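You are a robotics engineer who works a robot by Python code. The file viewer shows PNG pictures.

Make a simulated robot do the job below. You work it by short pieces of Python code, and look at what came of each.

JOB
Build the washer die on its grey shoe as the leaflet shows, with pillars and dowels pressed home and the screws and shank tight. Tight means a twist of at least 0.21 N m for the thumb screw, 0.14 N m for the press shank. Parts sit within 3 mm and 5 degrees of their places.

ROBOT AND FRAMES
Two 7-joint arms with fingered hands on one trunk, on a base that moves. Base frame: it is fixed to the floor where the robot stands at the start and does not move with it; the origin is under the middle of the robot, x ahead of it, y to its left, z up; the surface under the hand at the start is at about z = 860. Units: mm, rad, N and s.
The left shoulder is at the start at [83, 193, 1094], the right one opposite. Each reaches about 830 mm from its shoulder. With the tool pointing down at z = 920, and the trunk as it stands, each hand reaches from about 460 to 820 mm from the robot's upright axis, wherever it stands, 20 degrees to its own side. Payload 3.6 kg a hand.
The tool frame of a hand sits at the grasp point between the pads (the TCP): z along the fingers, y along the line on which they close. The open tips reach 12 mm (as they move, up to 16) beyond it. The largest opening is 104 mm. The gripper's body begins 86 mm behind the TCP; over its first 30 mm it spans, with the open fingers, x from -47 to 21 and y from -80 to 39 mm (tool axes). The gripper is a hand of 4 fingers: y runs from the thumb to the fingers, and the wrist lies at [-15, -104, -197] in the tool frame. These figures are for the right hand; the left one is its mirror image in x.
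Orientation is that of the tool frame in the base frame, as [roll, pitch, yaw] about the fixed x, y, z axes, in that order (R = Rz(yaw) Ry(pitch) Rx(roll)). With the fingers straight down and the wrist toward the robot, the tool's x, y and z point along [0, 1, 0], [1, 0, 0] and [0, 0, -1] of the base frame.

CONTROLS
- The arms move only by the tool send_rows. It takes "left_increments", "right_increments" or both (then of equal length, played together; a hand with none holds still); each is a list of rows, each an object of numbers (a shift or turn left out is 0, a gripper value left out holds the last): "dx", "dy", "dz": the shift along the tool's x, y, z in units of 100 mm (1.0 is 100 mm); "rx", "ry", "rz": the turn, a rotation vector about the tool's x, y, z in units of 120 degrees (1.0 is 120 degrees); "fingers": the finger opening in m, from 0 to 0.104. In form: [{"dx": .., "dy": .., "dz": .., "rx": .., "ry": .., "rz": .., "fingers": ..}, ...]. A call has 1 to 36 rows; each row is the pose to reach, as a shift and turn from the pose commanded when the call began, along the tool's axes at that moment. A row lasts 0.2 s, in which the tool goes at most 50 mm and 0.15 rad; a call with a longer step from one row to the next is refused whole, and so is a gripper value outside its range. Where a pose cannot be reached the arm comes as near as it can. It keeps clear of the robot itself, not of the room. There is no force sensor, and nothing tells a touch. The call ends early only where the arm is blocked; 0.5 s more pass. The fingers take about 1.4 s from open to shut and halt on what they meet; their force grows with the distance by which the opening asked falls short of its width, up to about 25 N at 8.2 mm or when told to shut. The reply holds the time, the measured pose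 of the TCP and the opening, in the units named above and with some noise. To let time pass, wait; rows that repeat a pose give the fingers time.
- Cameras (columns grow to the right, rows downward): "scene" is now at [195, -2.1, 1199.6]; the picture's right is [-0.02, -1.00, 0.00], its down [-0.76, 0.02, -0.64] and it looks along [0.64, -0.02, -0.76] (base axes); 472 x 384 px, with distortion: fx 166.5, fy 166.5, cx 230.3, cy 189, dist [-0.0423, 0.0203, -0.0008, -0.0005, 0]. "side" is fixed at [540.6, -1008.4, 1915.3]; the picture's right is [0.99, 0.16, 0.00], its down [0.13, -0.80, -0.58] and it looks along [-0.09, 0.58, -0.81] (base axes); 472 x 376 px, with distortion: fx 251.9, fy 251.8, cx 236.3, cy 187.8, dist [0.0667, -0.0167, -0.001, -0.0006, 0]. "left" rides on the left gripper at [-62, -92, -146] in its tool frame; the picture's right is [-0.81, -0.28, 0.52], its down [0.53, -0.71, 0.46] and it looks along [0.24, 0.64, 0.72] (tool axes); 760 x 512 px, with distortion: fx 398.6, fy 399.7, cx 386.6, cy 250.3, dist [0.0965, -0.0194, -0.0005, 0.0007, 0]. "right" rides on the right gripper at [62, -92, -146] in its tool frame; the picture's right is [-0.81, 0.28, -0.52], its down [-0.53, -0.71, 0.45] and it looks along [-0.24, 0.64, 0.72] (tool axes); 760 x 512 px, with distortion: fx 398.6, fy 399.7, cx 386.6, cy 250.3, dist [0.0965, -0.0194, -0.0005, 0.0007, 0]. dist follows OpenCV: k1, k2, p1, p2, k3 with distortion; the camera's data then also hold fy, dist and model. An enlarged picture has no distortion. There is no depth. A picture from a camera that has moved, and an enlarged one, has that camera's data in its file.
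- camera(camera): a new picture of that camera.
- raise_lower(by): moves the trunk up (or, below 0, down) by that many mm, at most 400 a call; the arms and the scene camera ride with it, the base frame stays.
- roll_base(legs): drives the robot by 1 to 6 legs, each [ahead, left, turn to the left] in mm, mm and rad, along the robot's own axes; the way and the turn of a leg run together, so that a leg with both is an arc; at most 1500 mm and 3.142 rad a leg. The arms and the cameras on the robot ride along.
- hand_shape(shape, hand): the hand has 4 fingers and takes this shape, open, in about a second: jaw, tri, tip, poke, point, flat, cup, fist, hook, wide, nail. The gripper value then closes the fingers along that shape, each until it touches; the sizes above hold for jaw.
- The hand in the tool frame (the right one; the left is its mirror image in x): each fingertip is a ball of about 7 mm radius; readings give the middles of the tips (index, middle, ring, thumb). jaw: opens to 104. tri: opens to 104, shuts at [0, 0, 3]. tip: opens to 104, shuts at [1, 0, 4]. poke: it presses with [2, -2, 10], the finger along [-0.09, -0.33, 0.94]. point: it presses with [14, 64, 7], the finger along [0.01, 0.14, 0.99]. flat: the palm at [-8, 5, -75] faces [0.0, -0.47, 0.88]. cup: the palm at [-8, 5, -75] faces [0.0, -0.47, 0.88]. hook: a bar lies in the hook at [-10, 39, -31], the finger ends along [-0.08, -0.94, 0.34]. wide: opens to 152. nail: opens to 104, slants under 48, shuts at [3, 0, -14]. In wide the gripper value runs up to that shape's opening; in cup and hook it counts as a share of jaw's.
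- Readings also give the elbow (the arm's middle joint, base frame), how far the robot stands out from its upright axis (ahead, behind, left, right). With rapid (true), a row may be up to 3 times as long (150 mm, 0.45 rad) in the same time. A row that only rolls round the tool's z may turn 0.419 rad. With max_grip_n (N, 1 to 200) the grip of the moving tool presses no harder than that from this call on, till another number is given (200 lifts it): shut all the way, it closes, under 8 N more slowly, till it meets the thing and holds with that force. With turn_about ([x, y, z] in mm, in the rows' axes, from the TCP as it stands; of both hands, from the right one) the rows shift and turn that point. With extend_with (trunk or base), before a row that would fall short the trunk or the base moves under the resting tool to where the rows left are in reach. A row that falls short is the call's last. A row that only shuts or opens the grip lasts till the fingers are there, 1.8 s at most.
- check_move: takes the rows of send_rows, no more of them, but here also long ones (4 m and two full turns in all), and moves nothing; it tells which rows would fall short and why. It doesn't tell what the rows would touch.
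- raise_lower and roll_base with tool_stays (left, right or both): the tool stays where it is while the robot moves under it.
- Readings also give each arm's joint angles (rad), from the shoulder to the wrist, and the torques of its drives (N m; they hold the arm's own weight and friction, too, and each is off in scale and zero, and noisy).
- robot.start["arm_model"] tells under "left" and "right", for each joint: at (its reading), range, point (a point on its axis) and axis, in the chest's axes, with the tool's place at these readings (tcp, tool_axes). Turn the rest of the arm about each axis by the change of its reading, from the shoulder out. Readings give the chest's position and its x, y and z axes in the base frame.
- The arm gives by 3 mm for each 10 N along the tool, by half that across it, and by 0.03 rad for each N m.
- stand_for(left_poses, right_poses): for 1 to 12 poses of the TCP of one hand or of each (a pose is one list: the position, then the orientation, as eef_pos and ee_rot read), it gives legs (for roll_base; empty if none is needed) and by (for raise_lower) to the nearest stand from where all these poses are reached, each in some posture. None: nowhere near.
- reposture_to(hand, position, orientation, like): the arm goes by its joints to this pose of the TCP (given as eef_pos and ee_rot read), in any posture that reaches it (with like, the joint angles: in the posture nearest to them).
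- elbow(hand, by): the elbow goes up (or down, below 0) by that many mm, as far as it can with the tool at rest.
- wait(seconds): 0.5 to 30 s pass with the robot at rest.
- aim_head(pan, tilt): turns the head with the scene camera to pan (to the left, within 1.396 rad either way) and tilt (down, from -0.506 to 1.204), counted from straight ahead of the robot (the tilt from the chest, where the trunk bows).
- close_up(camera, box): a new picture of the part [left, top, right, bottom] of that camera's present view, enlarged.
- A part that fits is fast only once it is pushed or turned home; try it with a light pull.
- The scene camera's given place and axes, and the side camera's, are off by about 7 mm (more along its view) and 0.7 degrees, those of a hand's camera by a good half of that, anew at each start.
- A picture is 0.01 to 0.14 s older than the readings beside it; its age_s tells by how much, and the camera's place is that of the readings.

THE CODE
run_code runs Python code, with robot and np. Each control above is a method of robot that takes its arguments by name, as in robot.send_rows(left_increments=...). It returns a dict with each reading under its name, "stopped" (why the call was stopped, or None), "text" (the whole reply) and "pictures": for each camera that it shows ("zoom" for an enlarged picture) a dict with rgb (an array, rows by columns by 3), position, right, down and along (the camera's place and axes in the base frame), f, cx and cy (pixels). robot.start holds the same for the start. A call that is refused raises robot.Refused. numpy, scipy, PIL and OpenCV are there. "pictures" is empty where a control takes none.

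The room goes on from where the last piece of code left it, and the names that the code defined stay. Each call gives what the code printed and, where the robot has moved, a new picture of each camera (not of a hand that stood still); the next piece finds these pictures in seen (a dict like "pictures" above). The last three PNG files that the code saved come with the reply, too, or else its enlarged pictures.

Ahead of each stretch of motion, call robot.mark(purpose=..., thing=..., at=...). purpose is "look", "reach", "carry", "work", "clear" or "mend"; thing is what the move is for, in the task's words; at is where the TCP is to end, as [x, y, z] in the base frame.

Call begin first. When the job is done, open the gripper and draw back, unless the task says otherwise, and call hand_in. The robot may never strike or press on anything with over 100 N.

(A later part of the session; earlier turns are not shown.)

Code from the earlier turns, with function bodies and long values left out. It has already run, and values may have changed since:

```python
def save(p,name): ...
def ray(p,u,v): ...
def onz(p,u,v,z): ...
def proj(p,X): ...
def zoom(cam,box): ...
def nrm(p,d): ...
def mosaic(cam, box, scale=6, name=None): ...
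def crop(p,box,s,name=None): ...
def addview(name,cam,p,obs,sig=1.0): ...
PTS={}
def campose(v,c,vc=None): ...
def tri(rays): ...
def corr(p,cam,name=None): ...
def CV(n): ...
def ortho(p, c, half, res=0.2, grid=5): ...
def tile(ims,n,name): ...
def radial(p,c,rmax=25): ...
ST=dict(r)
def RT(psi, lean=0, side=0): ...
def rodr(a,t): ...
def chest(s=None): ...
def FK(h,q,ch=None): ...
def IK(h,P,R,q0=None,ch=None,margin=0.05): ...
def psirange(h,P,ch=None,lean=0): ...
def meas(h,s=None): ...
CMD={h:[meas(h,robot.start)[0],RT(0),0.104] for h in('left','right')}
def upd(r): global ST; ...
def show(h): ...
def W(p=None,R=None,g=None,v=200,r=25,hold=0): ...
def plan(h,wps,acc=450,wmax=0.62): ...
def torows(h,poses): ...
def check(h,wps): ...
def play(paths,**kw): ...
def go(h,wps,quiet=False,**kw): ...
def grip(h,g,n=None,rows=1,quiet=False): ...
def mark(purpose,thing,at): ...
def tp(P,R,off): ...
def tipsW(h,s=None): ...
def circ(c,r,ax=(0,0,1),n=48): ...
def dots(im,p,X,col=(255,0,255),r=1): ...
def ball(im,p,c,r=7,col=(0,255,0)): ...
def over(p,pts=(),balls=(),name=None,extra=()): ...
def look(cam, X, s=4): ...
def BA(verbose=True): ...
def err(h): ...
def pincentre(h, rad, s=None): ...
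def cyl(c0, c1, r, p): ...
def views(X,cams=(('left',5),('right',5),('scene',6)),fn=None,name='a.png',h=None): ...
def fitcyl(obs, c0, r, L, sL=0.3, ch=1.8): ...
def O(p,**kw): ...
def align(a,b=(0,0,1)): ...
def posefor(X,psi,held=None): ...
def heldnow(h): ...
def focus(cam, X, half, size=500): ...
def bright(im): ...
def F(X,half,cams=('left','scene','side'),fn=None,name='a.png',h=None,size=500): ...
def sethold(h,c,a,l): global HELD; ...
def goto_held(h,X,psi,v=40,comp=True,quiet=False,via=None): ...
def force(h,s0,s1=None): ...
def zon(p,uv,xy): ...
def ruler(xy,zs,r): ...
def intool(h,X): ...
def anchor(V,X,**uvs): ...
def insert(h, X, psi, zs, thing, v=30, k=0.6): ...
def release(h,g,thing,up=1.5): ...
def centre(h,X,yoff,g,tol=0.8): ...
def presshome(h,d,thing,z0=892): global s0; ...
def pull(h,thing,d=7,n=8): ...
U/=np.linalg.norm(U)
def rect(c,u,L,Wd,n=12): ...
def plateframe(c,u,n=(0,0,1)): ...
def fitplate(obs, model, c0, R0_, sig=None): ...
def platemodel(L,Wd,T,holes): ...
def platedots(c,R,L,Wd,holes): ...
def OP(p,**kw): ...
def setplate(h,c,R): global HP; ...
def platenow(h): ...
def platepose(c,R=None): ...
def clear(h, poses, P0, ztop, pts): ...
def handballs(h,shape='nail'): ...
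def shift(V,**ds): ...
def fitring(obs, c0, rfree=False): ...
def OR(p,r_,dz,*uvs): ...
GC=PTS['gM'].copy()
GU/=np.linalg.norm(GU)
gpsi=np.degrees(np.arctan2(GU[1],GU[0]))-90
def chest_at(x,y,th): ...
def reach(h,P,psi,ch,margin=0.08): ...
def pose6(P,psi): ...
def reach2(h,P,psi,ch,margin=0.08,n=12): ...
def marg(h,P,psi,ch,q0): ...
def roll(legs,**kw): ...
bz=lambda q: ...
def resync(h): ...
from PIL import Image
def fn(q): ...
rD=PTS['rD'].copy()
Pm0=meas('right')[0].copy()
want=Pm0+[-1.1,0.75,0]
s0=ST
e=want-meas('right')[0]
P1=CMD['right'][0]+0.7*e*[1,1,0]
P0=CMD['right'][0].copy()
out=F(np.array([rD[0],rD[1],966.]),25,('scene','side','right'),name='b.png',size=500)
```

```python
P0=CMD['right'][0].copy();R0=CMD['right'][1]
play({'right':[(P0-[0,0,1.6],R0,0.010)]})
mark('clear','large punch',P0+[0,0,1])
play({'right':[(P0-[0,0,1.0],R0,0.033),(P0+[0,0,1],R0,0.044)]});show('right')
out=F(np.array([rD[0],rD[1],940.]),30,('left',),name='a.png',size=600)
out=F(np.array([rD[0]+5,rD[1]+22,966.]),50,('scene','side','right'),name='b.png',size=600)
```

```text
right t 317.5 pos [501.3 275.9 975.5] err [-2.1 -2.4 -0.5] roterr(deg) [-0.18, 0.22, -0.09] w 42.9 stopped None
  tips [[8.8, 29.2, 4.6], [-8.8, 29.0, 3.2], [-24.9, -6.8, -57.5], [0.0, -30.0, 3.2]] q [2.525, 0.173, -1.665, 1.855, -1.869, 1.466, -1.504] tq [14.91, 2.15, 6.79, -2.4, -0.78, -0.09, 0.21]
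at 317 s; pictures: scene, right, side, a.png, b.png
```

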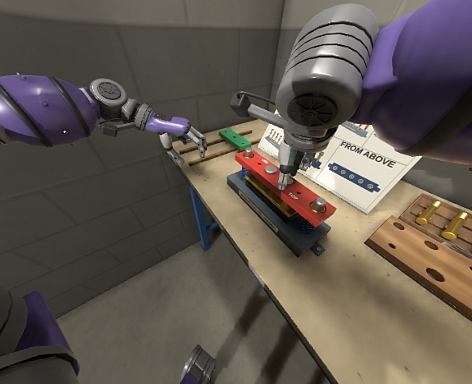

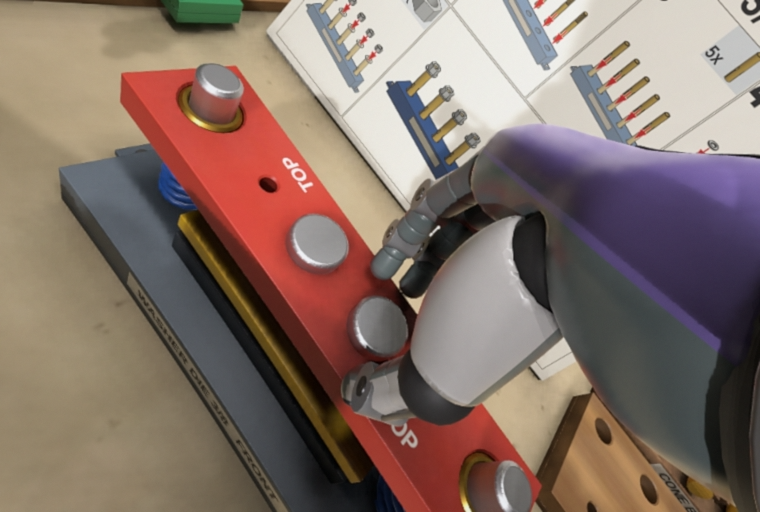

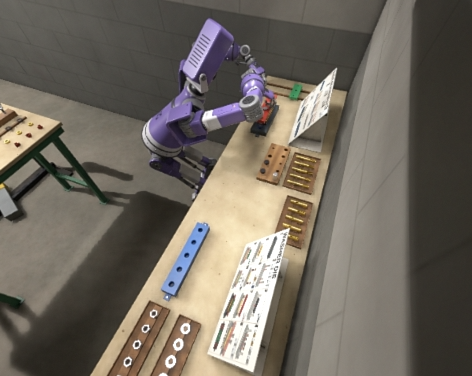

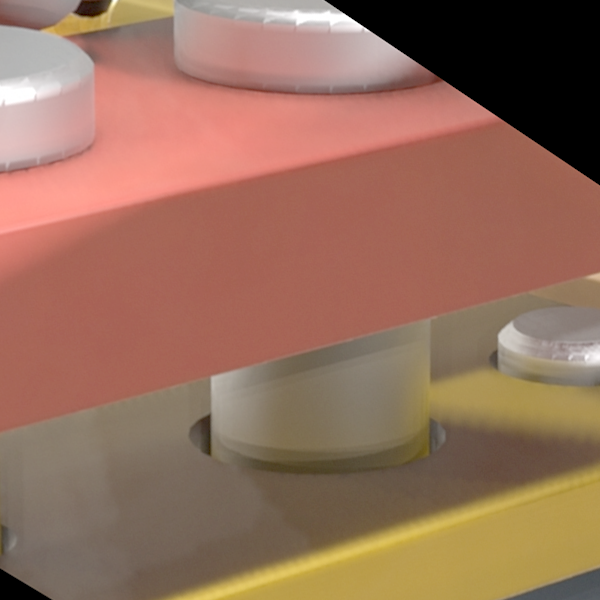

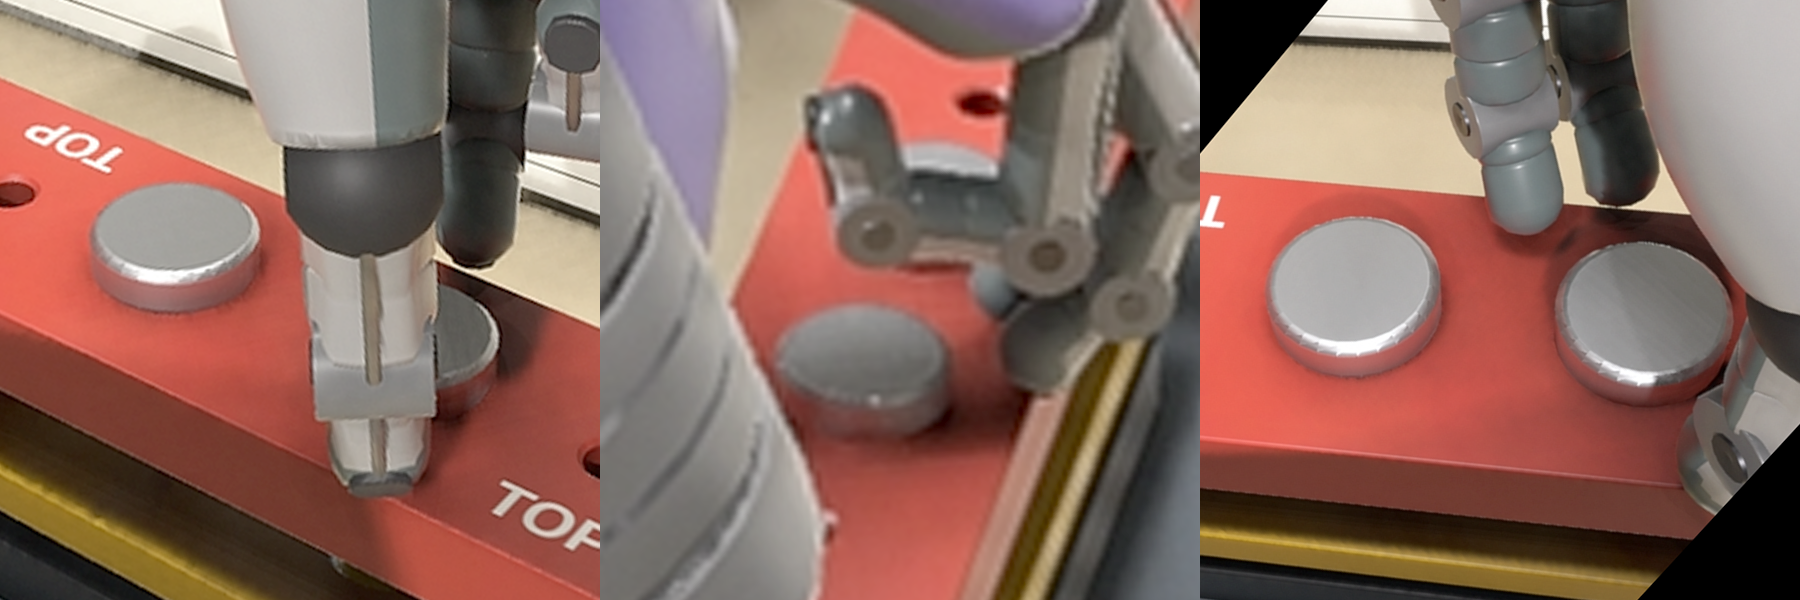

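```python
GH={'L':(62,4.2),'M':(0,6.2),'R':(-62,4.2)}
gc,gR=plateframe(GC,GU)
q=F(GC,95,('scene','side'),name='a.png',size=900,fn=lambda q:platedots(gc,gR,156,55,GH))
rc=np.array([508.1,298.8,962.]);
hB=rc+62*U;hE=rc-62*U
ims=[];QQ={}
for nm,Xh in (('B',hB),('E',hE)):
    for cam in ('right','scene','side','left'):
        try:
            qq=focus(cam,Xh,15,400)
        except Exception as e:
            print(cam,e);ims.append(np.zeros((400,400,3),np.uint8));continue
        QQ[nm,cam]=qq;im=bright(qq['rgb']);dots(im,qq,circ(Xh,5.2),r=0.9);ims.append(im)
tile(ims,4,'b.png')
```

```text
at 317 s; pictures: a.png, b.png
```

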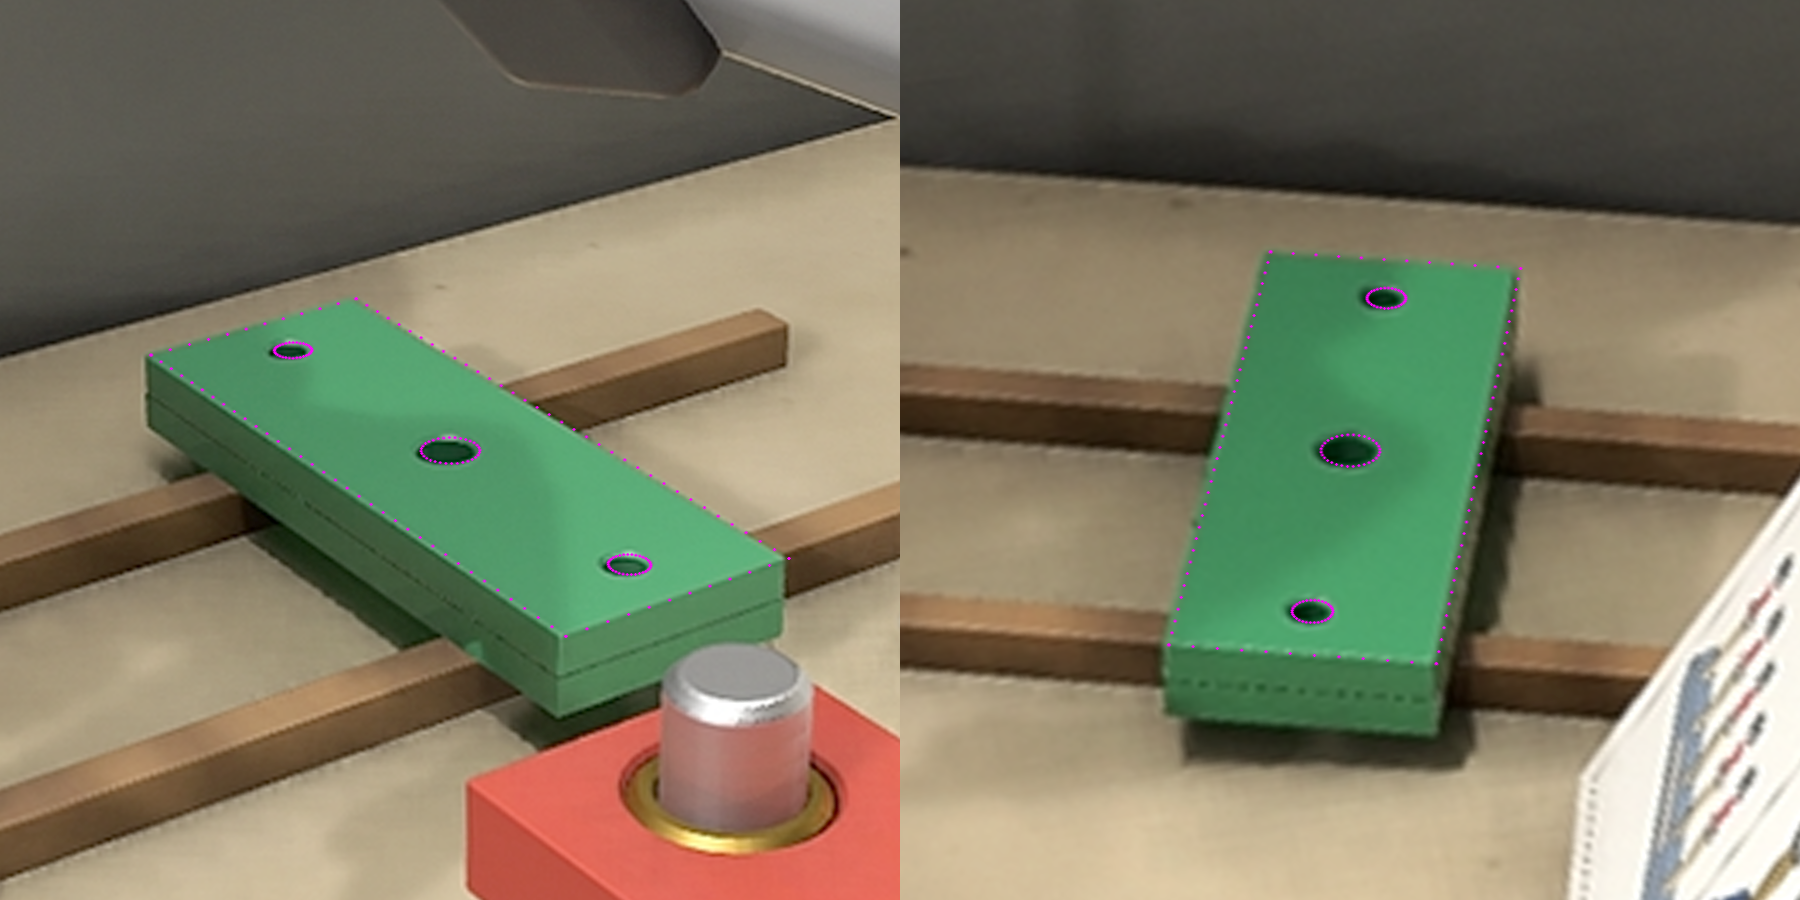

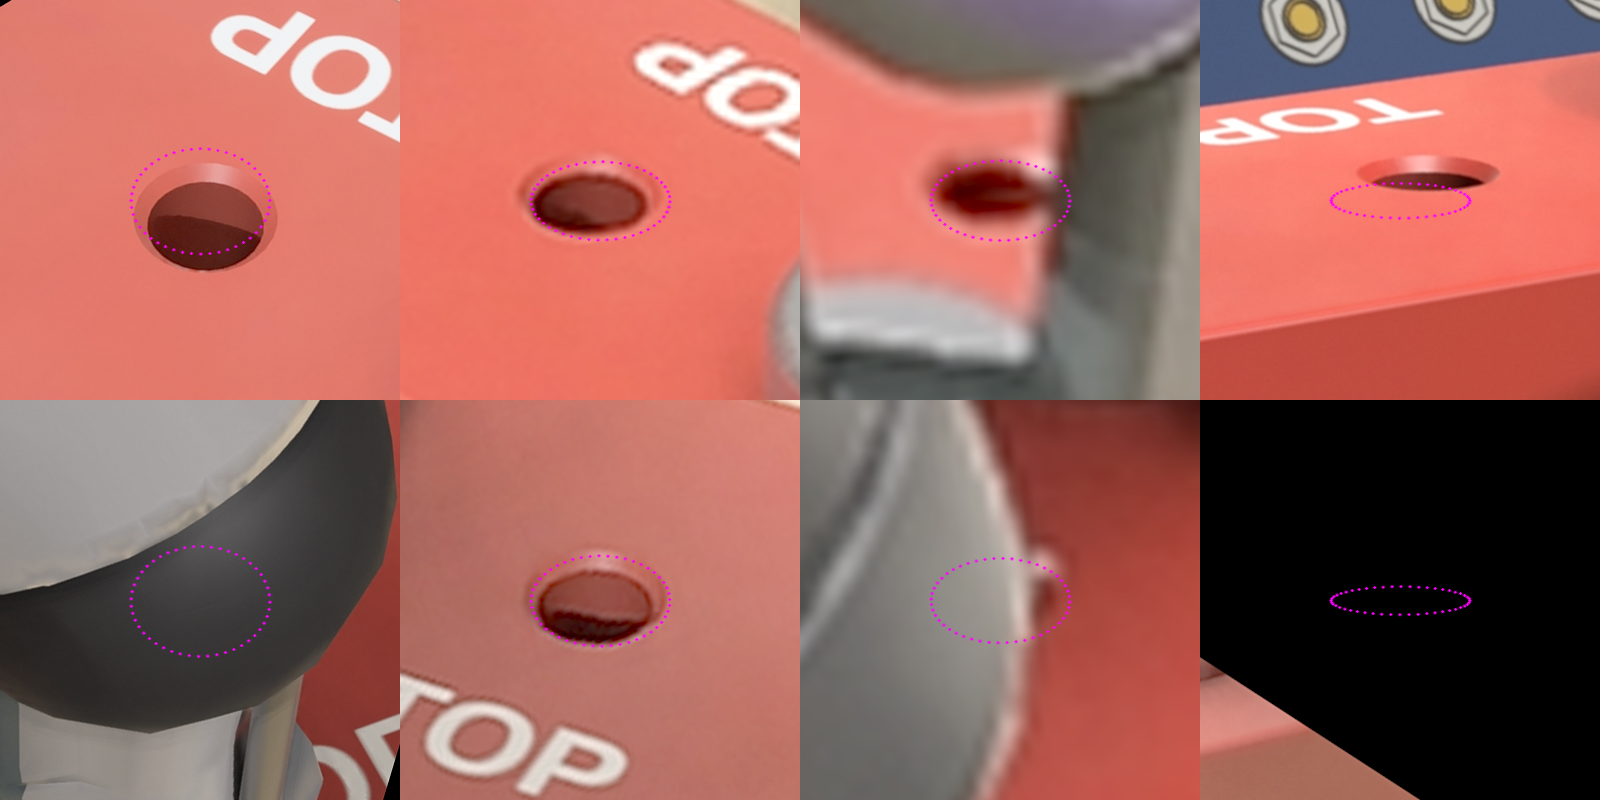

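```python
for h in('left','right'):
    for nm,Pq in(('B',[*hB[:2],992]),('M',[*rc[:2],1012]),('E',[*hE[:2],992]),('sc1',[*PTS['sc1'][:2],901]),('sc2',[*PTS['sc2'][:2],901]),('shank',[*PTS['shank'][:2],912])):
        print(h,nm,psirange(h,Pq))
print({k:v for k,v in ST.items() if 'chest' in k or 'base' in k})
print([ (j['range']) for j in robot.start['arm_model']['right']['joints']] if 'joints' in robot.start['arm_model']['right'] else robot.start['arm_model']['right'])
```

```text
left B [[-180, 140]]
left M [[-180, 140]]
left E [[-180, 120]]
left sc1 [[-100, -10]]
left sc2 None
left shank None
right B [[-20, 70]]
right M [[-50, 70]]
right E [[-180, -160], [-100, 70]]
right sc1 [[-180, 40]]
right sc2 [[-180, 30]]
right shank [[-180, 20]]
{'chest position': [107.2, 109.7, 1099.0], 'chest axes': [[0.8226, 0.1482, -0.549], [-0.1773, 0.9842, 0.0], [0.5403, 0.0973, 0.8358]]}
{'at': [2.04902, 0.90356, -0.6552, 2.0443, -1.85581, 2.00626, -2.27067], 'range': [[-1.15192, 2.96706], [-0.40143, 2.56563], [-2.56563, 2.56563], [0.03491, 2.51327], [-2.86234, 2.86234], [-2.00713, 2.00713], [-3.00197, 3.00197]], 'point': [[20.0, -124.6, 0.0], [20.0, -192.6, 0.0], [71.4, -266.1, 26.7], [193.2, -426.7, 115.8], [190.0, -378.1, 199.3], [151.4, -242.3, 335.0], [203.1, -242.3, 316.2]], 'axis': [[0.0, -1.0, 0.0], [0.4603, 0.0, -0.8878], [0.5494, -0.7855, 0.2848], [-0.8334, -0.4907, 0.2542], [-0.1972, 0.6938, 0.6927], [-0.2611, 0.6439, -0.7192], [0.94, -0.0001, -0.3413]], 'slides': [False, False, False, False, False, False, False], 'tcp': [346.5, -227.3, 226.6], 'tool_axes': [[0.0, 1.0, -0.0004], [0.8382, 0.0002, 0.5453], [0.5453, -0.0003, -0.8382]]}
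at 317 s; pictures: none, as the robot has not moved
```

```python
def campx(h,P,R,X):
    s=1 if h=='right' else -1
    cam=np.array(P)+R@np.array([62*s,-92,-146.]);d=np.array(X)-cam
    al=R@np.array([-.24*s,.64,.72]);rt=R@np.array([-.81,.28*s,-.52*s]);dn=R@np.array([-.53*s,-.71,.455])
    return np.round(cam),np.round([386+399*d@rt/(d@al),250+399*d@dn/(d@al)])
for P,psi in [((545,70,1030),15),((545,70,1030),25),((545,90,1010),20),((550,80,990),25)]:
    print(P,psi,[campx('right',P,RT(psi),Xq) for Xq in (hE+[0,0,18],hB+[0,0,18])])
Rg=RT(gpsi)
wl=[W((560,575,960),RT(-22,8),g=0.07,v=200,r=50),W((GC[0]-0.5,GC[1],950),Rg,g=0.078,v=200,r=25),W((GC[0]-0.5,GC[1],905),v=100)]
check('left',wl)
P0=CMD['right'][0]
wr=[W(P0+[0,0,40],v=120,r=25),W((525,180,1025),RT(18),v=200,r=40),W((548,80,1010),RT(20),v=200)]
check('right',wr)
```

```text
(545, 70, 1030) 15 [(array([ 440.,  106., 1176.]), array([-12., 173.])), (array([ 440.,  106., 1176.]), array([-153.,  -42.]))]
(545, 70, 1030) 25 [(array([ 435.,   87., 1176.]), array([ 51., 137.])), (array([ 435.,   87., 1176.]), array([-21., -47.]))]
(545, 90, 1010) 20 [(array([ 437.,  117., 1156.]), array([ 45., 159.])), (array([ 437.,  117., 1156.]), array([-68., -57.]))]
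(550, 80, 990) 25 [(array([ 440.,   97., 1136.]), array([42., 93.])), (array([ 440.,   97., 1136.]), array([ -41., -119.]))]
11 rows: every row is in reach
left fingertips at the last pose, as now bent (base frame): [[717.0, 587.0, 900.0], [721.0, 605.0, 900.0], [687.0, 629.0, 959.0], [656.0, 610.0, 901.0]]
9 rows: every row is in reach
right fingertips at the last pose, as now bent (base frame): [[571.0, 96.0, 1007.0], [577.0, 79.0, 1007.0], [549.0, 52.0, 1068.0], [518.0, 67.0, 1008.0]]
at 317 s; pictures: scene, side
```

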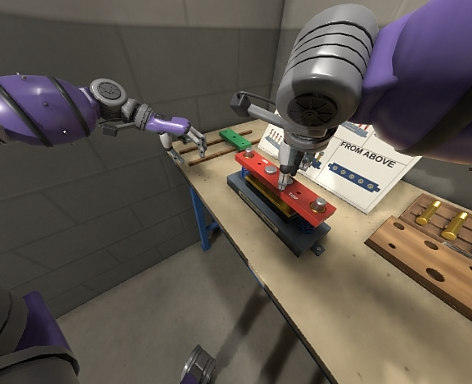

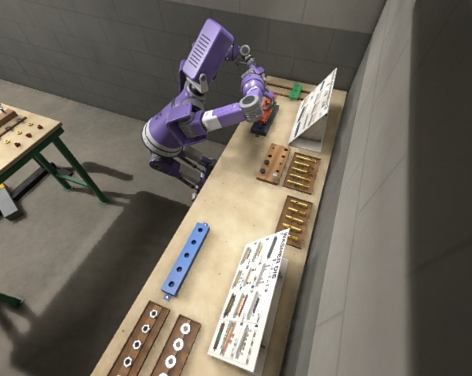

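```python
s1=PTS['sc1']
wr=[W(P0+[0,0,40],v=120,r=25),W((530,160,1028),RT(10),v=220,r=60),W((s1[0]+0.5,s1[1]+1.8,975),RT(0),v=220,r=35),W((s1[0]+0.5,s1[1]+1.8,920),v=110)]
check('right',wr)
mark('reach','green plate',[GC[0],GC[1],883])
play({'left':plan('left',wl),'right':plan('right',wr)});show('left');show('right')
q=F(GC,95,('left','scene','side'),name='a.png',size=660,h='left',fn=lambda q:platedots(gc,gR,156,55,GH))
```

```text
14 rows: every row is in reach
right fingertips at the last pose, as now bent (base frame): [[580.0, -79.0, 917.0], [580.0, -97.0, 917.0], [544.0, -113.0, 979.0], [521.0, -88.0, 918.0]]
left t 322.0 pos [687.5 601.2 903.7] err [-0.5 -1.4 -1.3] roterr(deg) [0.24, 0.04, 0.21] w 77.5 stopped None
  tips [[-9.4, 46.1, 4.3], [9.1, 46.2, 3.8], [24.9, -6.3, -54.7], [-0.3, -47.4, 3.1]] q [2.03, 0.492, -0.511, 0.318, 1.0, -1.244, -0.754] tq [18.56, 1.43, 1.55, 4.61, 0.43, 0.55, -0.13]
right t 322.0 pos [550.9 -87.6 919.9] err [-1.3 -2.3 -0.1] roterr(deg) [-0.29, -0.21, 0.24] w 43.5 stopped None
  tips [[8.8, 29.2, 4.6], [-8.8, 29.0, 3.2], [-24.8, -6.3, -55.3], [0.0, -30.0, 3.2]] q [2.459, 1.353, -1.794, 2.335, -2.077, 1.332, -1.923] tq [9.78, -2.05, 6.5, -0.97, -0.49, -0.43, 0.18]
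at 322 s; pictures: scene, right, left, side, a.png
```

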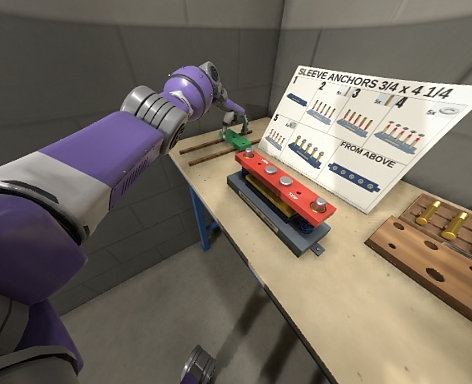

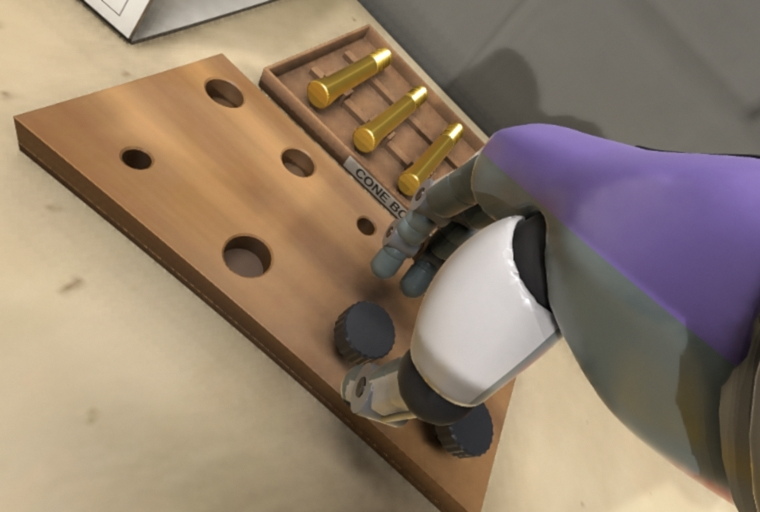

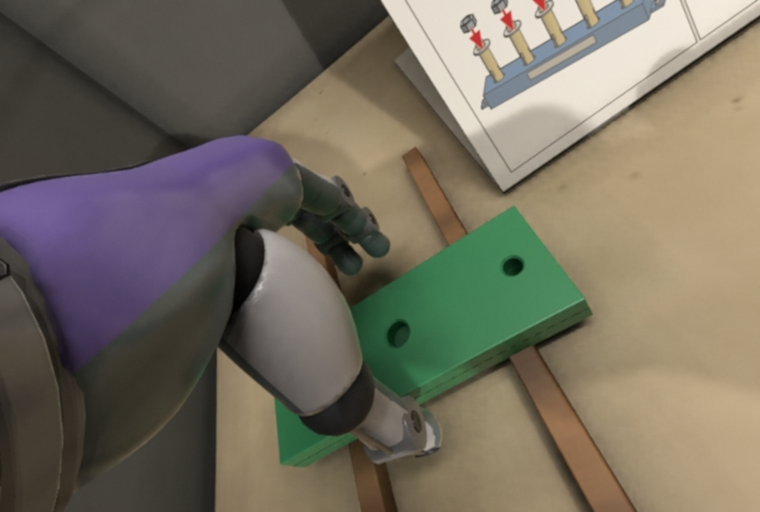

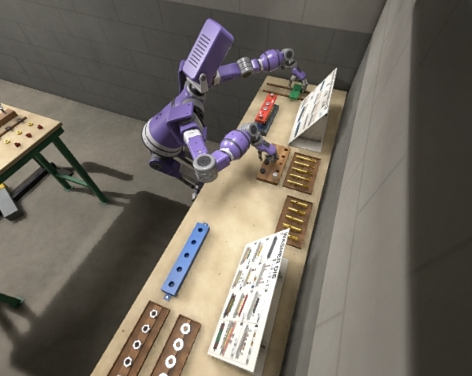

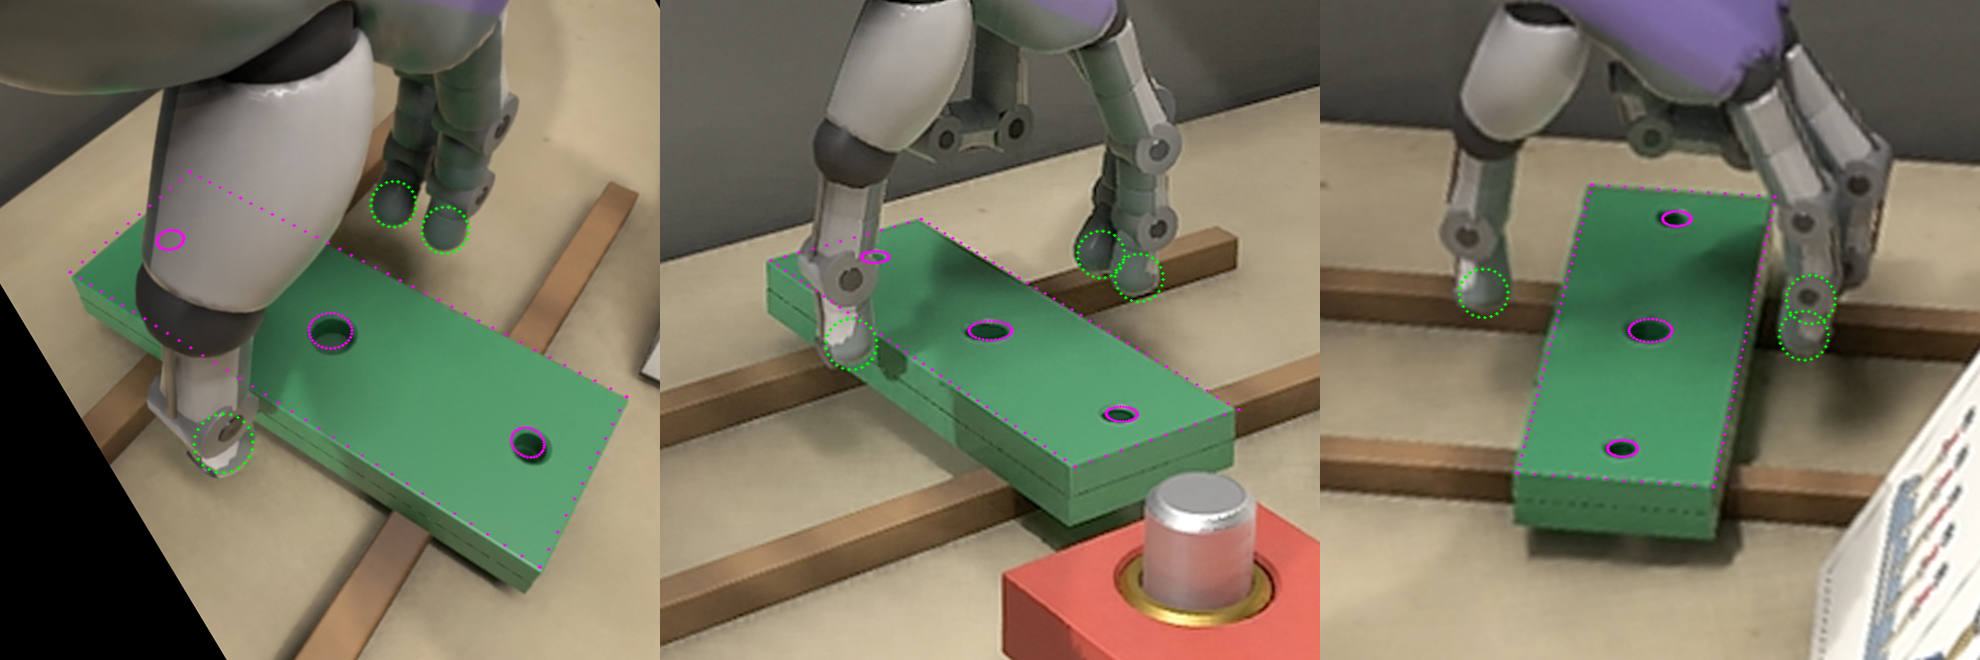

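```python
w=[W((GC[0]-0.2,GC[1]+0.9,883),g=0.068,v=70)]
check('left',w);go('left',w)
print(meas('left')[0]-GC)
```

```text
2 rows: every row is in reach
left fingertips at the last pose, as now bent (base frame): [[731.0, 585.0, 878.0], [735.0, 603.0, 878.0], [687.0, 629.0, 937.0], [642.0, 614.0, 879.0]]
left t 323.0 pos [687.1 603.  882.6] err [-1.2 -0.5 -0.4] roterr(deg) [0.24, 0.04, 0.21] w 69.3 stopped None
  tips [[-9.1, 40.7, 4.0], [8.8, 40.3, 3.6], [24.9, -6.3, -54.7], [0.1, -42.1, 3.5]] q [1.998, 0.478, -0.452, 0.284, 0.965, -1.208, -0.794] tq [18.81, 0.56, 1.86, 4.89, 0.38, 0.49, -0.13]
[-1.4  0.4 -7.9]
at 323 s; pictures: scene, left, side
```

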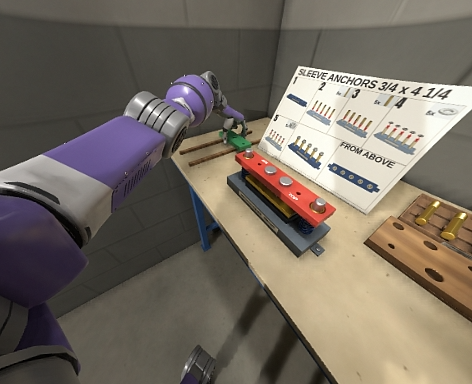

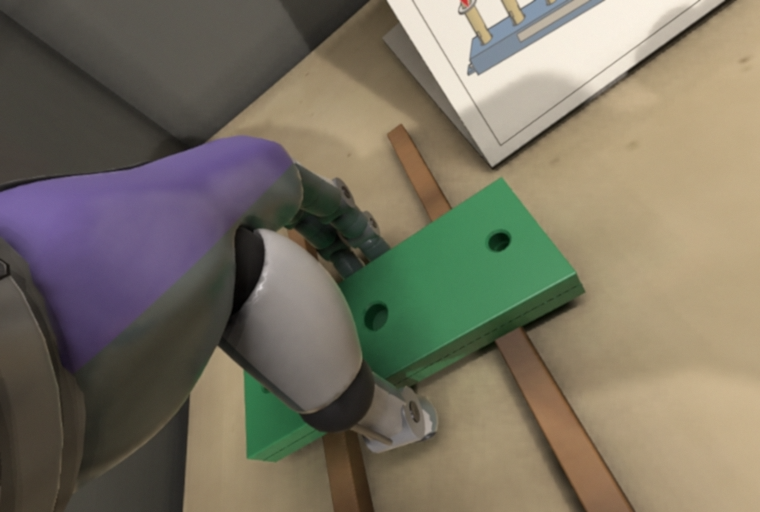

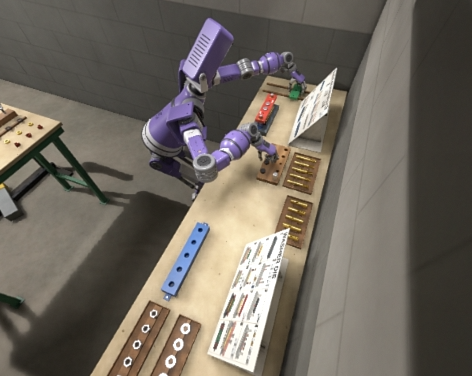

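```python
grip('left',0.040,23)
sG=ST
qg=F(GC,95,('left','scene','side'),name='a.png',size=660,h='left',fn=lambda q:platedots(gc,gR,156,55,GH))
ref=robot.camera(camera='left')['pictures']['left']['rgb'].copy()
```

```text
left t 324.3 pos [688.  602.1 881.8] err [-0.3 -1.4 -1.2] roterr(deg) [0.24, 0.04, 0.21] w 47.4 stopped None
  tips [[-9.1, 32.4, 4.7], [7.9, 32.2, 4.5], [24.7, -7.6, -61.2], [-0.3, -32.3, 3.0]] q [2.0, 0.478, -0.452, 0.283, 0.963, -1.208, -0.794] tq [18.32, 1.41, 1.38, 4.78, 0.27, -0.05, -0.03]
at 324 s; pictures: scene, left, side, a.png
```

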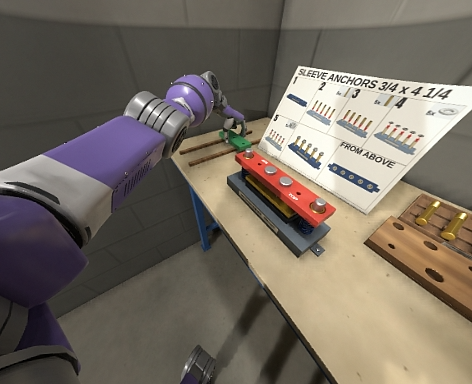

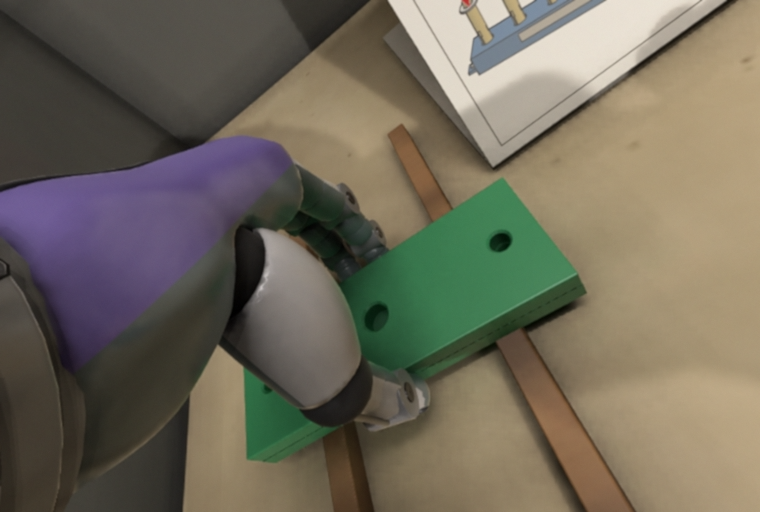

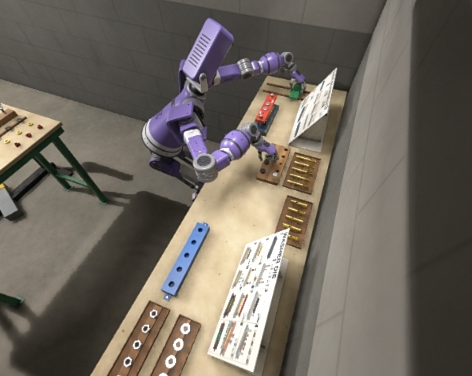

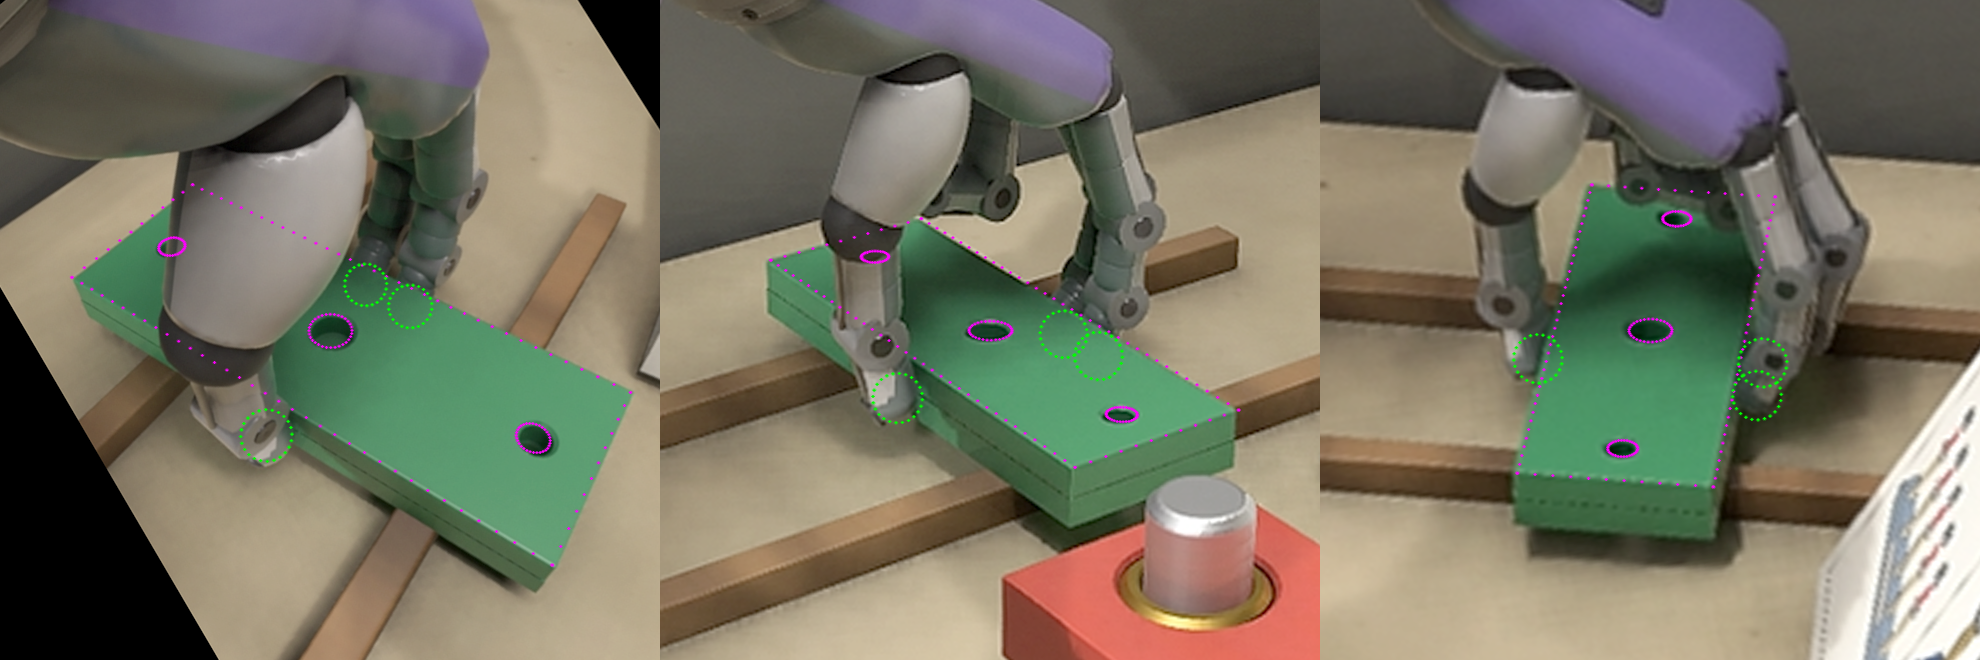

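```python
setplate('left',gc,gR)
P0=CMD['left'][0].copy()
mark('carry','green plate',[rc[0],rc[1],971.5])
go('left',[W(P0+[-2,-0.5,22],v=50)])
print(force('left',sG))
now=robot.camera(camera='left')['pictures']['left']['rgb']
Image.fromarray(np.hstack([ref[130:480,220:620],now[130:480,220:620],((ref[130:480,220:620].astype(int)+now[130:480,220:620])//2).astype(np.uint8)])).resize((1800,525)).save('b.png')
c_,R_=platenow('left')
q=F(c_,95,('scene','side'),name='a.png',size=660,h='left',fn=lambda q:platedots(c_,R_,156,55,GH))
```

```text
left t 326.2 pos [687.1 602.8 904.6] err [ 0.8 -0.2 -0.4] roterr(deg) [0.14, 0.12, 0.21] w 46.2 stopped None
  tips [[-9.1, 32.4, 4.7], [8.8, 32.7, 3.1], [24.7, -5.1, -65.0], [-0.4, -32.3, 2.4]] q [2.026, 0.487, -0.456, 0.311, 0.951, -1.251, -0.766] tq [25.8, 2.16, 3.2, 8.55, 1.37, 1.19, 0.1]
[ 1.7  1.4 11.4]
at 326 s; pictures: scene, left, side, b.png, a.png
```

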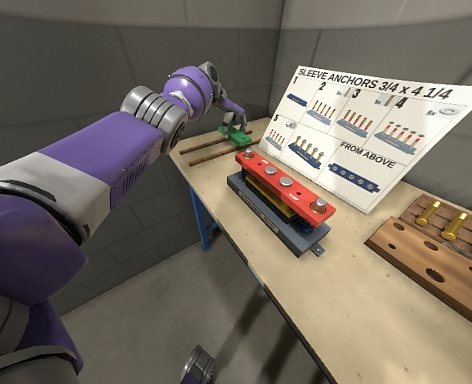

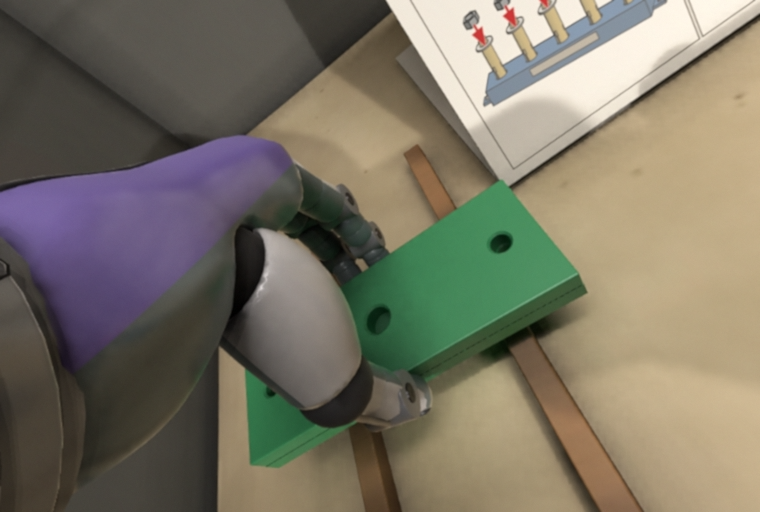

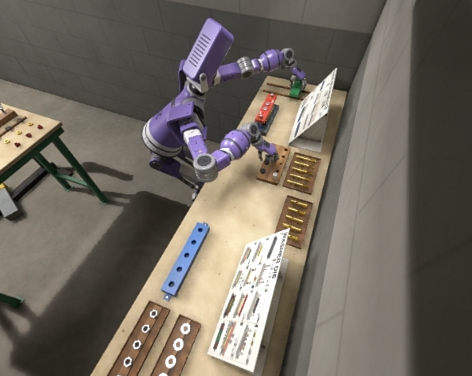

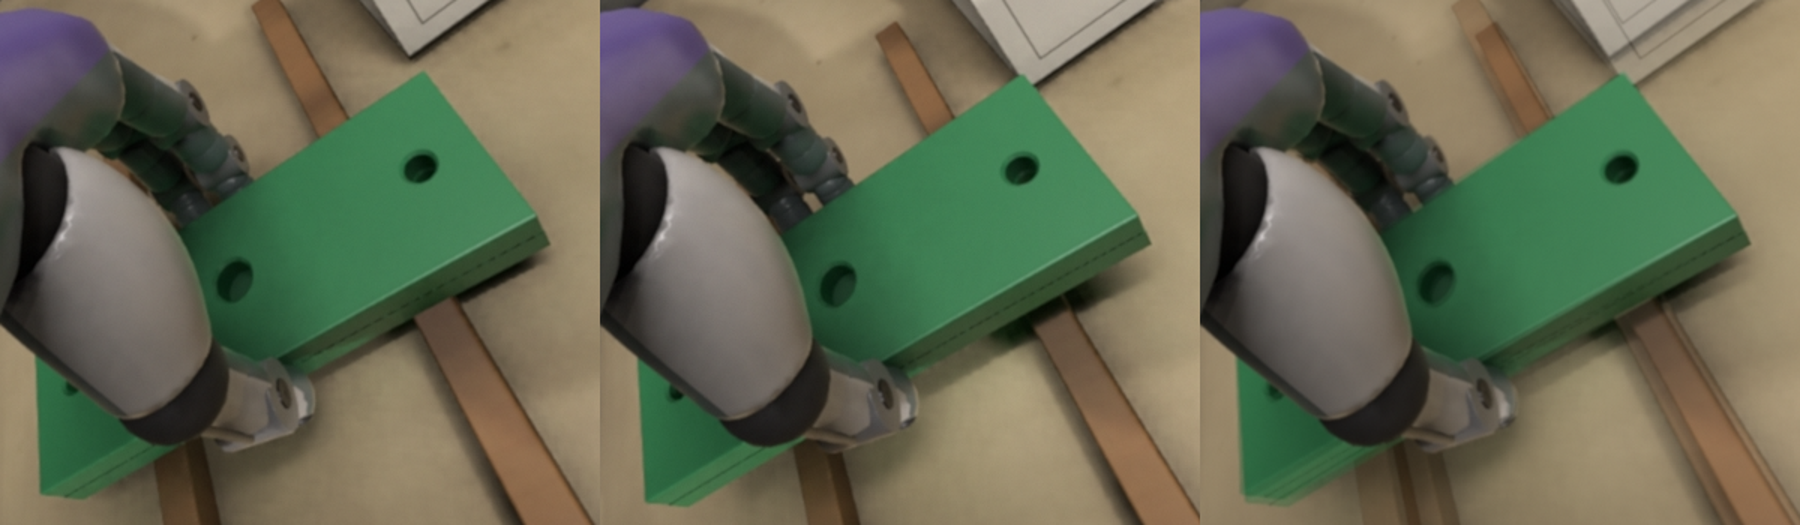

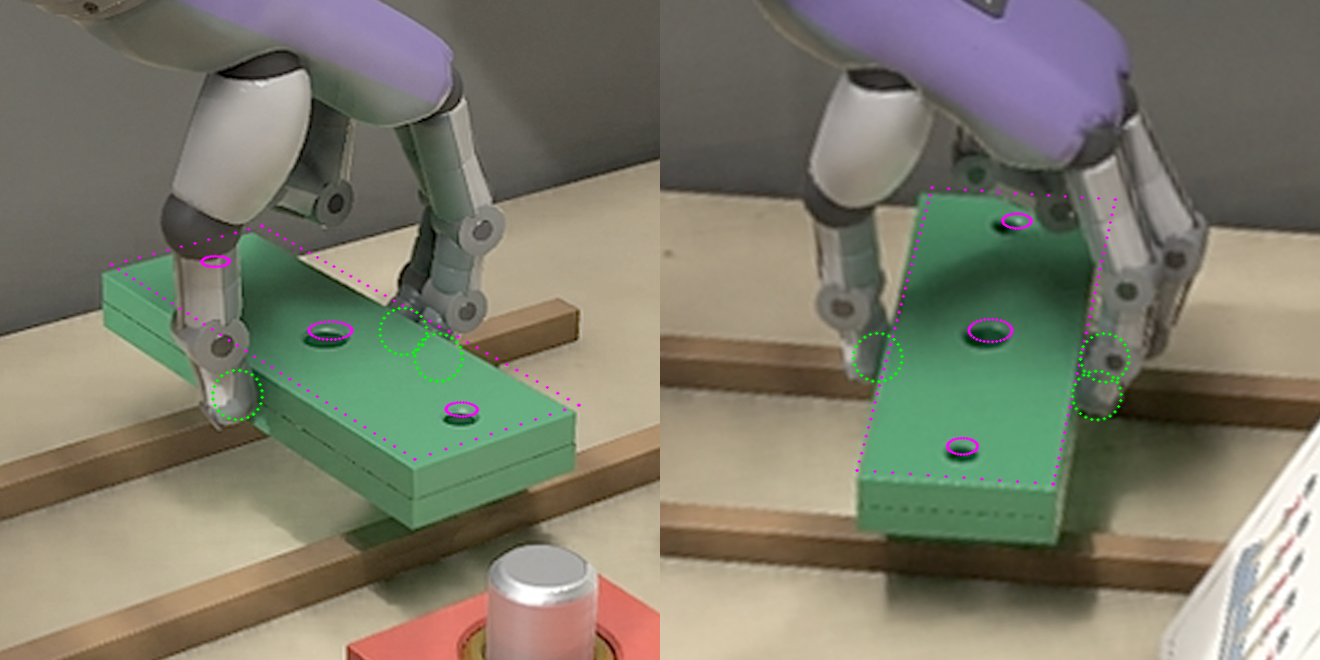

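```python
c_,R_=platenow('left');setplate('left',c_+[-0.5,0,-1.6],R_)
Pp,Rp=platepose([rc[0],rc[1],992]);Pp=Pp+[0.5,0.8,0.5]
wl=[W((668,600,965),v=120,r=40),W((600,535,1022),v=170,r=50),W(Pp+[0,0,42],Rp,v=170,r=28),W(Pp,v=60)]
check('left',wl)
go('left',wl)
c_,R_=platenow('left');print(c_)
now=robot.camera(camera='left')['pictures']['left']['rgb']
q=F(rc+[0,0,18],100,('left','scene','side'),name='a.png',size=660,fn=lambda q:platedots(c_,R_,156,55,GH))
```

```text
18 rows: every row is in reach
left fingertips at the last pose, as now bent (base frame): [[539.0, 283.0, 981.0], [543.0, 301.0, 981.0], [510.0, 324.0, 1050.0], [477.0, 305.0, 982.0]]
left t 330.3 pos [510.5 299.  986.6] err [ 1.9 -0.1  1.2] roterr(deg) [-0.18, -0.02, 0.25] w 45.9 stopped None
  tips [[-9.1, 32.4, 4.7], [8.8, 32.7, 3.1], [24.7, -5.1, -65.0], [0.1, -33.7, 3.0]] q [1.813, 0.775, -0.826, 2.154, 1.14, -1.682, 0.752] tq [16.79, 0.9, 9.25, 0.38, -1.25, 1.53, -0.04]
[510.5 299.5 993.7]
at 330 s; pictures: scene, left, side, a.png
```

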